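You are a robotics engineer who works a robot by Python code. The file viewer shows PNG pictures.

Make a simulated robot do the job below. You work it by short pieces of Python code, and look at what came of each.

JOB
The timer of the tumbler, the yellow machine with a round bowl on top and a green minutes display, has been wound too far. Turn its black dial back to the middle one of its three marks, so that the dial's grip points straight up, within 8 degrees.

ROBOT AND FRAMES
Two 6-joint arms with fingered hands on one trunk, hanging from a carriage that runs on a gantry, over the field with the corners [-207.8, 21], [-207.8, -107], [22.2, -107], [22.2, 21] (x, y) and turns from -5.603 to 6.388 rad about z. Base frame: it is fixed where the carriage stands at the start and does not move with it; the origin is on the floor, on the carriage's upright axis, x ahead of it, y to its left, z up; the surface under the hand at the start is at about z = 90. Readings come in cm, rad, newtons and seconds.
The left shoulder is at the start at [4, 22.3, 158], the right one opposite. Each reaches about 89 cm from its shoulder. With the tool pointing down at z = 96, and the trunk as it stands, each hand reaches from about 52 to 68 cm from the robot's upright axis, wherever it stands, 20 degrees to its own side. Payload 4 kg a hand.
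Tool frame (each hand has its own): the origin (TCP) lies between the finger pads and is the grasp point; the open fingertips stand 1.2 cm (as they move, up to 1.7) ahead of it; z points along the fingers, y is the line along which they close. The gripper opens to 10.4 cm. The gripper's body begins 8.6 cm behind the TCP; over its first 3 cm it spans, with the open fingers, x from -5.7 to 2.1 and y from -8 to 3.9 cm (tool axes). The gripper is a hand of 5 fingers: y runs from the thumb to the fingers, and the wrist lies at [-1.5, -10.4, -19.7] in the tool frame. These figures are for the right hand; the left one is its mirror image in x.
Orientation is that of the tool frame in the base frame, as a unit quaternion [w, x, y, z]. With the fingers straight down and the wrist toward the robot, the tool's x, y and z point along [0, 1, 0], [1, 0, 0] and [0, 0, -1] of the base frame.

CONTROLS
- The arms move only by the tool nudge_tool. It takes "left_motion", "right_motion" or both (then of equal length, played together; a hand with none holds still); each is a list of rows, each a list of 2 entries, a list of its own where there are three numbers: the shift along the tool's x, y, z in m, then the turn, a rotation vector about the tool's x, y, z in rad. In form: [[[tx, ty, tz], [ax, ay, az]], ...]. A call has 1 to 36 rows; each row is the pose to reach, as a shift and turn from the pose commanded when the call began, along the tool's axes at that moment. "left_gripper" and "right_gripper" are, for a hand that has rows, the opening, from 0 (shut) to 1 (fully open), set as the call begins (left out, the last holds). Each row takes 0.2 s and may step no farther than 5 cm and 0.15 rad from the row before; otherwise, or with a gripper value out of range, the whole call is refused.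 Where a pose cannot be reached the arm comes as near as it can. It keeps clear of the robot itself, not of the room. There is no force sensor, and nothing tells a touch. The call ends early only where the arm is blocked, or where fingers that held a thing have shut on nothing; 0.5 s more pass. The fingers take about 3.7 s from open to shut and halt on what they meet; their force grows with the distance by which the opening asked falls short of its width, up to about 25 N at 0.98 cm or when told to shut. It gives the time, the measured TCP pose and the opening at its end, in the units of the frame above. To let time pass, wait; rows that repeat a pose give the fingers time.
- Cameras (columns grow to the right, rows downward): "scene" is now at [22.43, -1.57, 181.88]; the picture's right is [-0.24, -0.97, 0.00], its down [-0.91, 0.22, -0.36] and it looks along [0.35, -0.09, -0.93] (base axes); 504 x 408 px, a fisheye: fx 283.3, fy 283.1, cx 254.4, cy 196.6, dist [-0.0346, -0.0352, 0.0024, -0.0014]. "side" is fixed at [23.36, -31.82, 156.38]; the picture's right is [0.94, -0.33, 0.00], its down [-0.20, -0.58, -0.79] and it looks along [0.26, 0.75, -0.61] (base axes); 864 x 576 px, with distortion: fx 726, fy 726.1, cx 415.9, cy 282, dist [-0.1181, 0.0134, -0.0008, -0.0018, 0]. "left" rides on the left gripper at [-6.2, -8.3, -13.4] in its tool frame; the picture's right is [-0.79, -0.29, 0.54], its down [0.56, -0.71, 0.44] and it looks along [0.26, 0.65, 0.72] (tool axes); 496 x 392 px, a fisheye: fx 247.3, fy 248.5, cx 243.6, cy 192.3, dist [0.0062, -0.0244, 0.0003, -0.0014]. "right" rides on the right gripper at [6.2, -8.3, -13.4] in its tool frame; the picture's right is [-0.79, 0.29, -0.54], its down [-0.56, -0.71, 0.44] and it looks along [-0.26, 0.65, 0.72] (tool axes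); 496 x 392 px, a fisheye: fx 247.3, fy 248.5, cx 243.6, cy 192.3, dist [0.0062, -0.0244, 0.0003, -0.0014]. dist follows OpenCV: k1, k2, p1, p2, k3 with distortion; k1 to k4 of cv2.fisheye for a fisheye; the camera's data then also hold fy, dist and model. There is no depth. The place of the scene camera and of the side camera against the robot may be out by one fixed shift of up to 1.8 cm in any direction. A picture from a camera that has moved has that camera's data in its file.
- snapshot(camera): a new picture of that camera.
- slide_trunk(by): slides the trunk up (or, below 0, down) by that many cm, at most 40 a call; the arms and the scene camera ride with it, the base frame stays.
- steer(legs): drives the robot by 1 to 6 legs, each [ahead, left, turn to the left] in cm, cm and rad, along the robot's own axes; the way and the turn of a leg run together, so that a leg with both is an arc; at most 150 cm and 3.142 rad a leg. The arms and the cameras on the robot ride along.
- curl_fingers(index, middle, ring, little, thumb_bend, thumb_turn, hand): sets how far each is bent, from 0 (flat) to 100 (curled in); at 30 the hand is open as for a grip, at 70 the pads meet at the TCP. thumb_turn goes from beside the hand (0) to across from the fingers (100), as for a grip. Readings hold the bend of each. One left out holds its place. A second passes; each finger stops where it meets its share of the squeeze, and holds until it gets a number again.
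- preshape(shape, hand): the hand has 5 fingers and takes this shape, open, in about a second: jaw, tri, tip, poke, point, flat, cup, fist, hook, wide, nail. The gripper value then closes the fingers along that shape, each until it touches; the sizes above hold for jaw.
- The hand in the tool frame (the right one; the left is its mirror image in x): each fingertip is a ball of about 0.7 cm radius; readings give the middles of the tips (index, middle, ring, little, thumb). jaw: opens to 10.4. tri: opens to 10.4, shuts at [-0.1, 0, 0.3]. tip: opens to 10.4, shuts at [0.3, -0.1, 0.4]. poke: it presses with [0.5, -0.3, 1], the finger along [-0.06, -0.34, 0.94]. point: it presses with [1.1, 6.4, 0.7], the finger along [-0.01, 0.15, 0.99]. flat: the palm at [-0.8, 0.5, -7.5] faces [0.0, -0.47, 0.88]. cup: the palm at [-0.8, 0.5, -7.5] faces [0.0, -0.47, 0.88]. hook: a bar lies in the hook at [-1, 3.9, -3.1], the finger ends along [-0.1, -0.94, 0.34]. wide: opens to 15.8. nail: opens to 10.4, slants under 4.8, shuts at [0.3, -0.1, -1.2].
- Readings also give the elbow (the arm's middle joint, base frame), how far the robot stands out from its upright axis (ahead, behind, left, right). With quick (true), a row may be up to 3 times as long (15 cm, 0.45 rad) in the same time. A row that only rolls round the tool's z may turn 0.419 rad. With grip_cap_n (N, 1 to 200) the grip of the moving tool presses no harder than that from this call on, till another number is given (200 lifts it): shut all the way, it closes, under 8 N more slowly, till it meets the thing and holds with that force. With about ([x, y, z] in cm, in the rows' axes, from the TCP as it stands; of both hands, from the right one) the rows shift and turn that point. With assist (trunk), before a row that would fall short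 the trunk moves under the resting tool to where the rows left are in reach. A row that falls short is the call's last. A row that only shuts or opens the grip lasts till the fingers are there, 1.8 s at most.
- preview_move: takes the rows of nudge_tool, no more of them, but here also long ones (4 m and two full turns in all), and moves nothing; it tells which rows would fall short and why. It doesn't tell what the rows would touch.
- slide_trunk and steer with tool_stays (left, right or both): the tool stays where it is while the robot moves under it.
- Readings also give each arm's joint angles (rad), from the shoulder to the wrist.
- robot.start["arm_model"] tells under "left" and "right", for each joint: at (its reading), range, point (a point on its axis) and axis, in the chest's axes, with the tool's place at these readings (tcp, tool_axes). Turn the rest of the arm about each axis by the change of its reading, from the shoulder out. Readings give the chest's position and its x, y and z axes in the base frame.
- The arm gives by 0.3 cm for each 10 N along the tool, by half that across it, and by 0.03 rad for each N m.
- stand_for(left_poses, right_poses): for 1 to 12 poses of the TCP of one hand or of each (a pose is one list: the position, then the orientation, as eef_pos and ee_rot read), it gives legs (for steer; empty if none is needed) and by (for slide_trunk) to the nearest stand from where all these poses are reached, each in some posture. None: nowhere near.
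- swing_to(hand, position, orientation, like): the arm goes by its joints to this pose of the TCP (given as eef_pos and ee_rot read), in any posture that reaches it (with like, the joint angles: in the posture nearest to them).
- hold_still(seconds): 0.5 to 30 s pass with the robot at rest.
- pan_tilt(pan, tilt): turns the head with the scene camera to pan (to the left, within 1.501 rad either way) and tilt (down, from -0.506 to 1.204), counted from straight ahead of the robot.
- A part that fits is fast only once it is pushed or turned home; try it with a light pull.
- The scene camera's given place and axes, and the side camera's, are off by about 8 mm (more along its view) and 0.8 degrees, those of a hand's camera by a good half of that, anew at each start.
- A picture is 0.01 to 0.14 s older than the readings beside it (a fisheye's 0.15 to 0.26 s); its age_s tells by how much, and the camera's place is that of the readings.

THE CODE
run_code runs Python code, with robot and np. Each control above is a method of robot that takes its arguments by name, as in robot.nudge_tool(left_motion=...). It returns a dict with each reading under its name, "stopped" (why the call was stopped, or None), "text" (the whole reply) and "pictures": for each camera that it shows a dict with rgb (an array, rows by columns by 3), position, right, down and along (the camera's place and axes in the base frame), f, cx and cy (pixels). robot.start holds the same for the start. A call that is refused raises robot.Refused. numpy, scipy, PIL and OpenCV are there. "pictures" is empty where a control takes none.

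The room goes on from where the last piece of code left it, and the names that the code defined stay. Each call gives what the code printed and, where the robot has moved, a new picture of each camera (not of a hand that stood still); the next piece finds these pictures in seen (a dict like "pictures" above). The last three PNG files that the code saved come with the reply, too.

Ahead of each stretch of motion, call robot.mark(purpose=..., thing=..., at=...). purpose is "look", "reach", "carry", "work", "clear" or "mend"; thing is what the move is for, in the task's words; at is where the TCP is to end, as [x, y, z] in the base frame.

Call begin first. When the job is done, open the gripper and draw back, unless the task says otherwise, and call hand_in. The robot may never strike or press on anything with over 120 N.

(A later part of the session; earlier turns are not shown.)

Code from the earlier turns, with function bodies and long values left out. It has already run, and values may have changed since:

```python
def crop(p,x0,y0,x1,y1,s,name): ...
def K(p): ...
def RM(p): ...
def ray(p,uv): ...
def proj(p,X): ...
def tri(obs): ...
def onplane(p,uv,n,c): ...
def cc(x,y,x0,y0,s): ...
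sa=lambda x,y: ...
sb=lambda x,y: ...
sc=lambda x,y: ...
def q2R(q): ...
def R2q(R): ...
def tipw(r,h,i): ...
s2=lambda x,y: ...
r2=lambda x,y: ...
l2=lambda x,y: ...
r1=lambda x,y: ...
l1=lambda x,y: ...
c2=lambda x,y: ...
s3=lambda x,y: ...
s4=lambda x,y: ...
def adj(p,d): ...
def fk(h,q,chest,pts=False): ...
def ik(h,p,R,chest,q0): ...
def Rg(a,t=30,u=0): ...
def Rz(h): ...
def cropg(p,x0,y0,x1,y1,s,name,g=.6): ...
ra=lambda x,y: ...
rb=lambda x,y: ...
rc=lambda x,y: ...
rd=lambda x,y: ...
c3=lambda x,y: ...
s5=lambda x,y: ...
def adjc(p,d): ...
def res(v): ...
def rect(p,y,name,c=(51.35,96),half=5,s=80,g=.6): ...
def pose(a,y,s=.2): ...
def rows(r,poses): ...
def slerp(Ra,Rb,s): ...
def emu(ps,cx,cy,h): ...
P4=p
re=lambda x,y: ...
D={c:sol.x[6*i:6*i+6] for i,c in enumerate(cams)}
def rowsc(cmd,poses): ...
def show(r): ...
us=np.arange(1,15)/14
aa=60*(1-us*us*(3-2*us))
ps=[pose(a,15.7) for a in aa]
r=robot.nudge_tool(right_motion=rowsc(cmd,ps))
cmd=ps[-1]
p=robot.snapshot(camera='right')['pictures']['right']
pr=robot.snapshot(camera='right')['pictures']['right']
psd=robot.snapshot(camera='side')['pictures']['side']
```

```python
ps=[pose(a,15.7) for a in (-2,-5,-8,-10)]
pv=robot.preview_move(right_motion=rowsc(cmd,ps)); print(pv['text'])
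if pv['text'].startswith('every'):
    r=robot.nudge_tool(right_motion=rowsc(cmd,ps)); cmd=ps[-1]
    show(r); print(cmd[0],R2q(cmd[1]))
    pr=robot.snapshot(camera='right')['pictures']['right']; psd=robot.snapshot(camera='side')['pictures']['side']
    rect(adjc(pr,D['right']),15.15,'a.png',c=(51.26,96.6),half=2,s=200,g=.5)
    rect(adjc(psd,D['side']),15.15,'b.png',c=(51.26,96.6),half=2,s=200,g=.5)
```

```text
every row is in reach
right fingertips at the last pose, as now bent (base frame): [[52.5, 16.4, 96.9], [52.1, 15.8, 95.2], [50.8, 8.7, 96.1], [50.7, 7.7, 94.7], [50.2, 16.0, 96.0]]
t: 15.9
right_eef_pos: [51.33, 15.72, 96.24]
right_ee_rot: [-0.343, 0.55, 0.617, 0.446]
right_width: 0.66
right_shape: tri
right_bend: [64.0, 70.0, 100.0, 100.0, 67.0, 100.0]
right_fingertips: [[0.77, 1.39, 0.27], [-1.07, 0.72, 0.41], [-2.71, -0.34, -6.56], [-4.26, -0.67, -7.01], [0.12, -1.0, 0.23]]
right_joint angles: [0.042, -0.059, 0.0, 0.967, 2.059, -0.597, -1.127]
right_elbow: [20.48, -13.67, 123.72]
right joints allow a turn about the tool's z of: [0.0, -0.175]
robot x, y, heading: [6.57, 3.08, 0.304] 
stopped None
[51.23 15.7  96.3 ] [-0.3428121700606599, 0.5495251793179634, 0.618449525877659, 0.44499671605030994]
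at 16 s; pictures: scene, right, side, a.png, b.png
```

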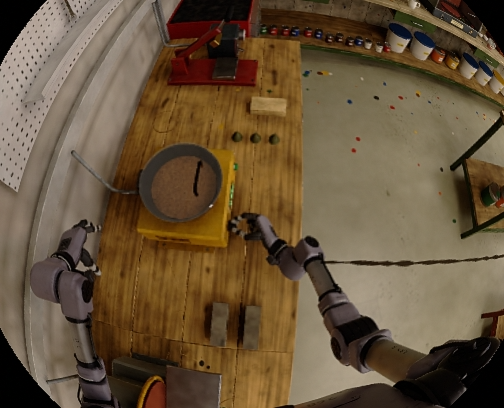

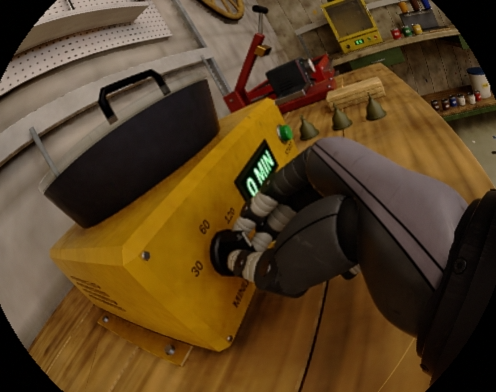

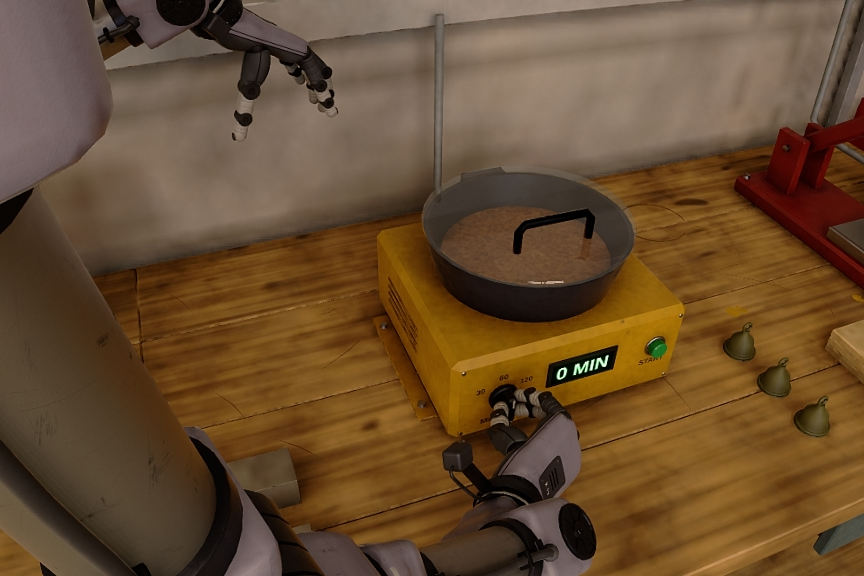

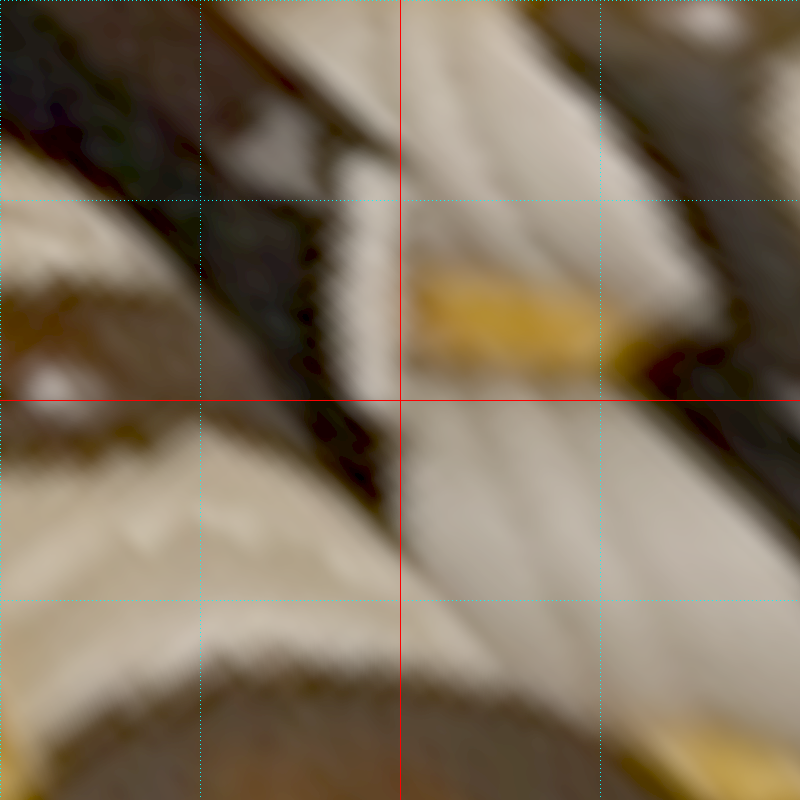

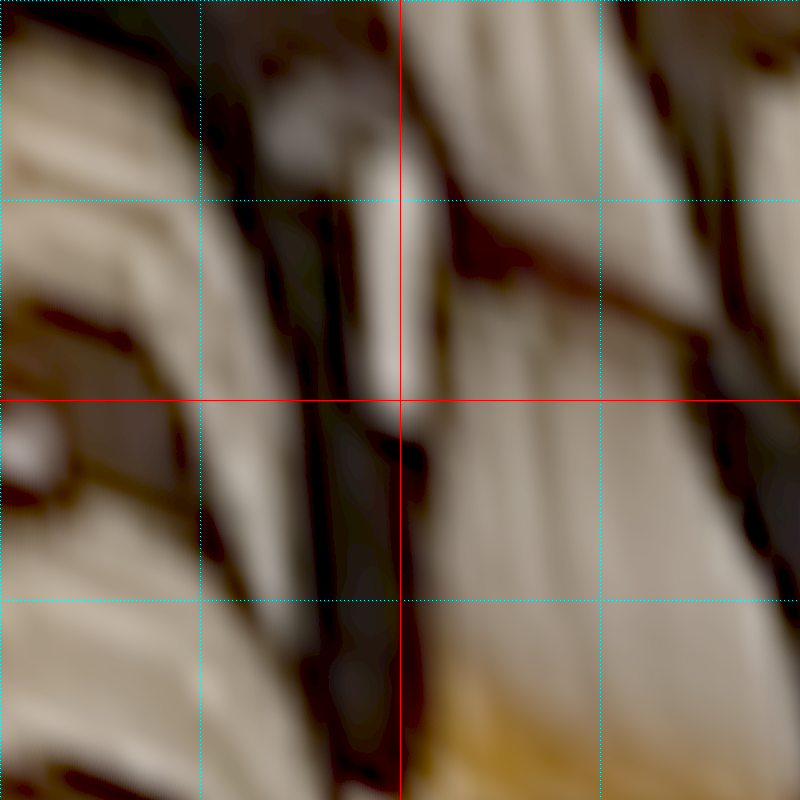

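```python
pe=cmd[0]+[0,-14,6]
robot.mark(purpose='clear',thing='black dial of the tumbler',at=[float(v) for v in pe])
ps=[]
for u in np.arange(1,11)/10:
    s=u*u*(3-2*u); ps.append((cmd[0]+[0,-14*s,6*s*s],cmd[1]))
pv=robot.preview_move(right_motion=rowsc(cmd,ps)); print(pv['text'])
if pv['text'].startswith('every'):
    r=robot.nudge_tool(right_motion=[[[0,0,0],[0,0,0]]],right_gripper=0.28); print(r['right_width'])
    if r['right_width']>2:
        r=robot.nudge_tool(right_motion=rowsc(cmd,ps),right_gripper=1.0); cmd=ps[-1]
    show(r)
    pr=robot.snapshot(camera='right')['pictures']['right']; psd=robot.snapshot(camera='side')['pictures']['side']
    rect(adjc(pr,D['right']),15.15,'a.png',c=(51.26,97.6),half=5,s=80,g=.5)
    rect(adjc(psd,D['side']),15.15,'b.png',c=(51.26,97.6),half=5,s=80,g=.5)
```

```text
every row is in reach
right fingertips at the last pose, as now bent (base frame): [[52.5, 2.5, 102.9], [52.1, 1.8, 101.2], [50.8, -5.3, 102.1], [50.8, -6.4, 100.7], [50.2, 2.0, 102.0]]
3.03
t: 20.1
right_eef_pos: [51.34, 1.67, 102.07]
right_ee_rot: [-0.343, 0.549, 0.619, 0.445]
right_width: 9.66
right_shape: tri
right_bend: [31.0, 30.0, 95.0, 96.0, 34.0, 98.0]
right_fingertips: [[1.1, 5.81, 0.31], [-1.02, 5.91, 0.45], [-2.62, -0.71, -5.63], [-4.15, -0.88, -6.18], [0.0, -5.88, 0.24]]
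right_joint angles: [-0.227, 0.195, 0.0, 1.482, 1.911, -0.564, -0.661]
right_elbow: [14.49, -24.78, 124.32]
right joints allow a turn about the tool's z of: [0.0, -1.047]
robot x, y, heading: [6.57, 3.08, 0.304] 
stopped None
at 20 s; pictures: scene, right, side, a.png, b.png
```

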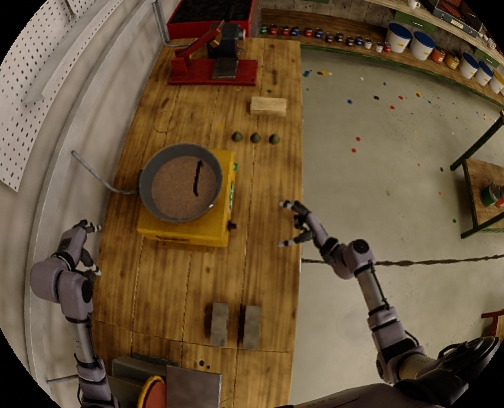

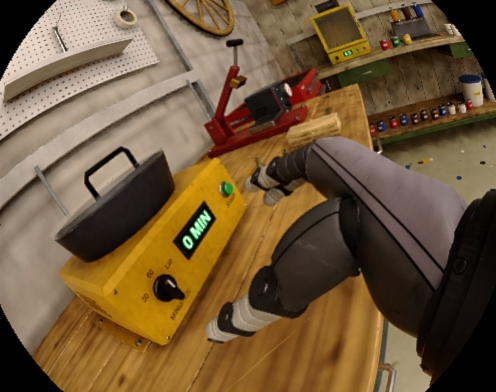

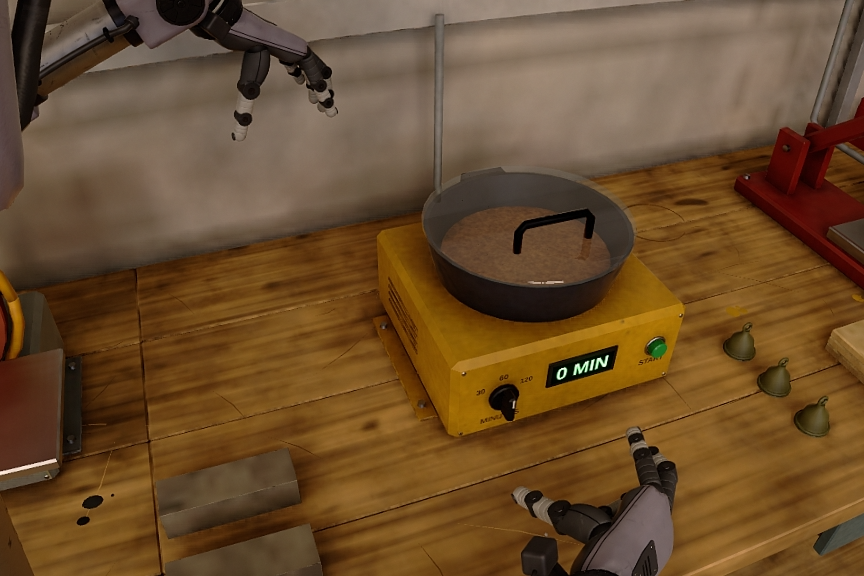

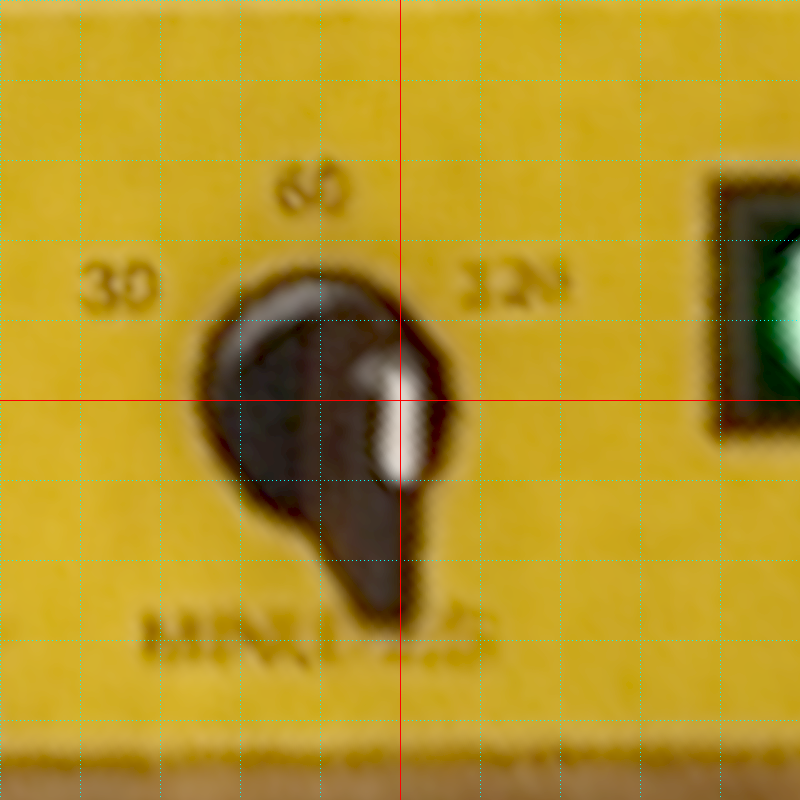

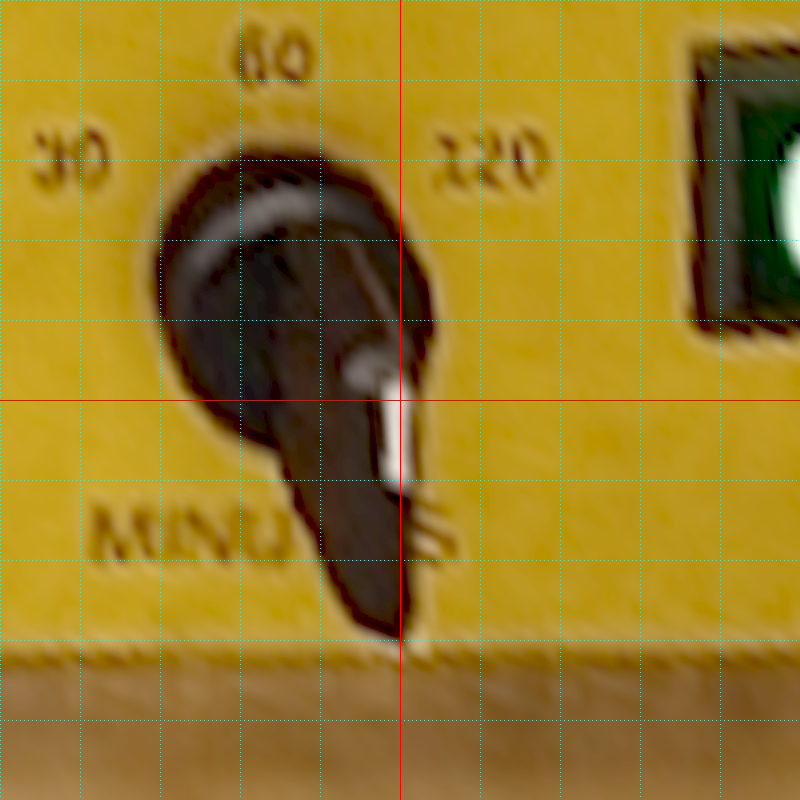

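Request:
hand_in()

```text
Handed in.
```

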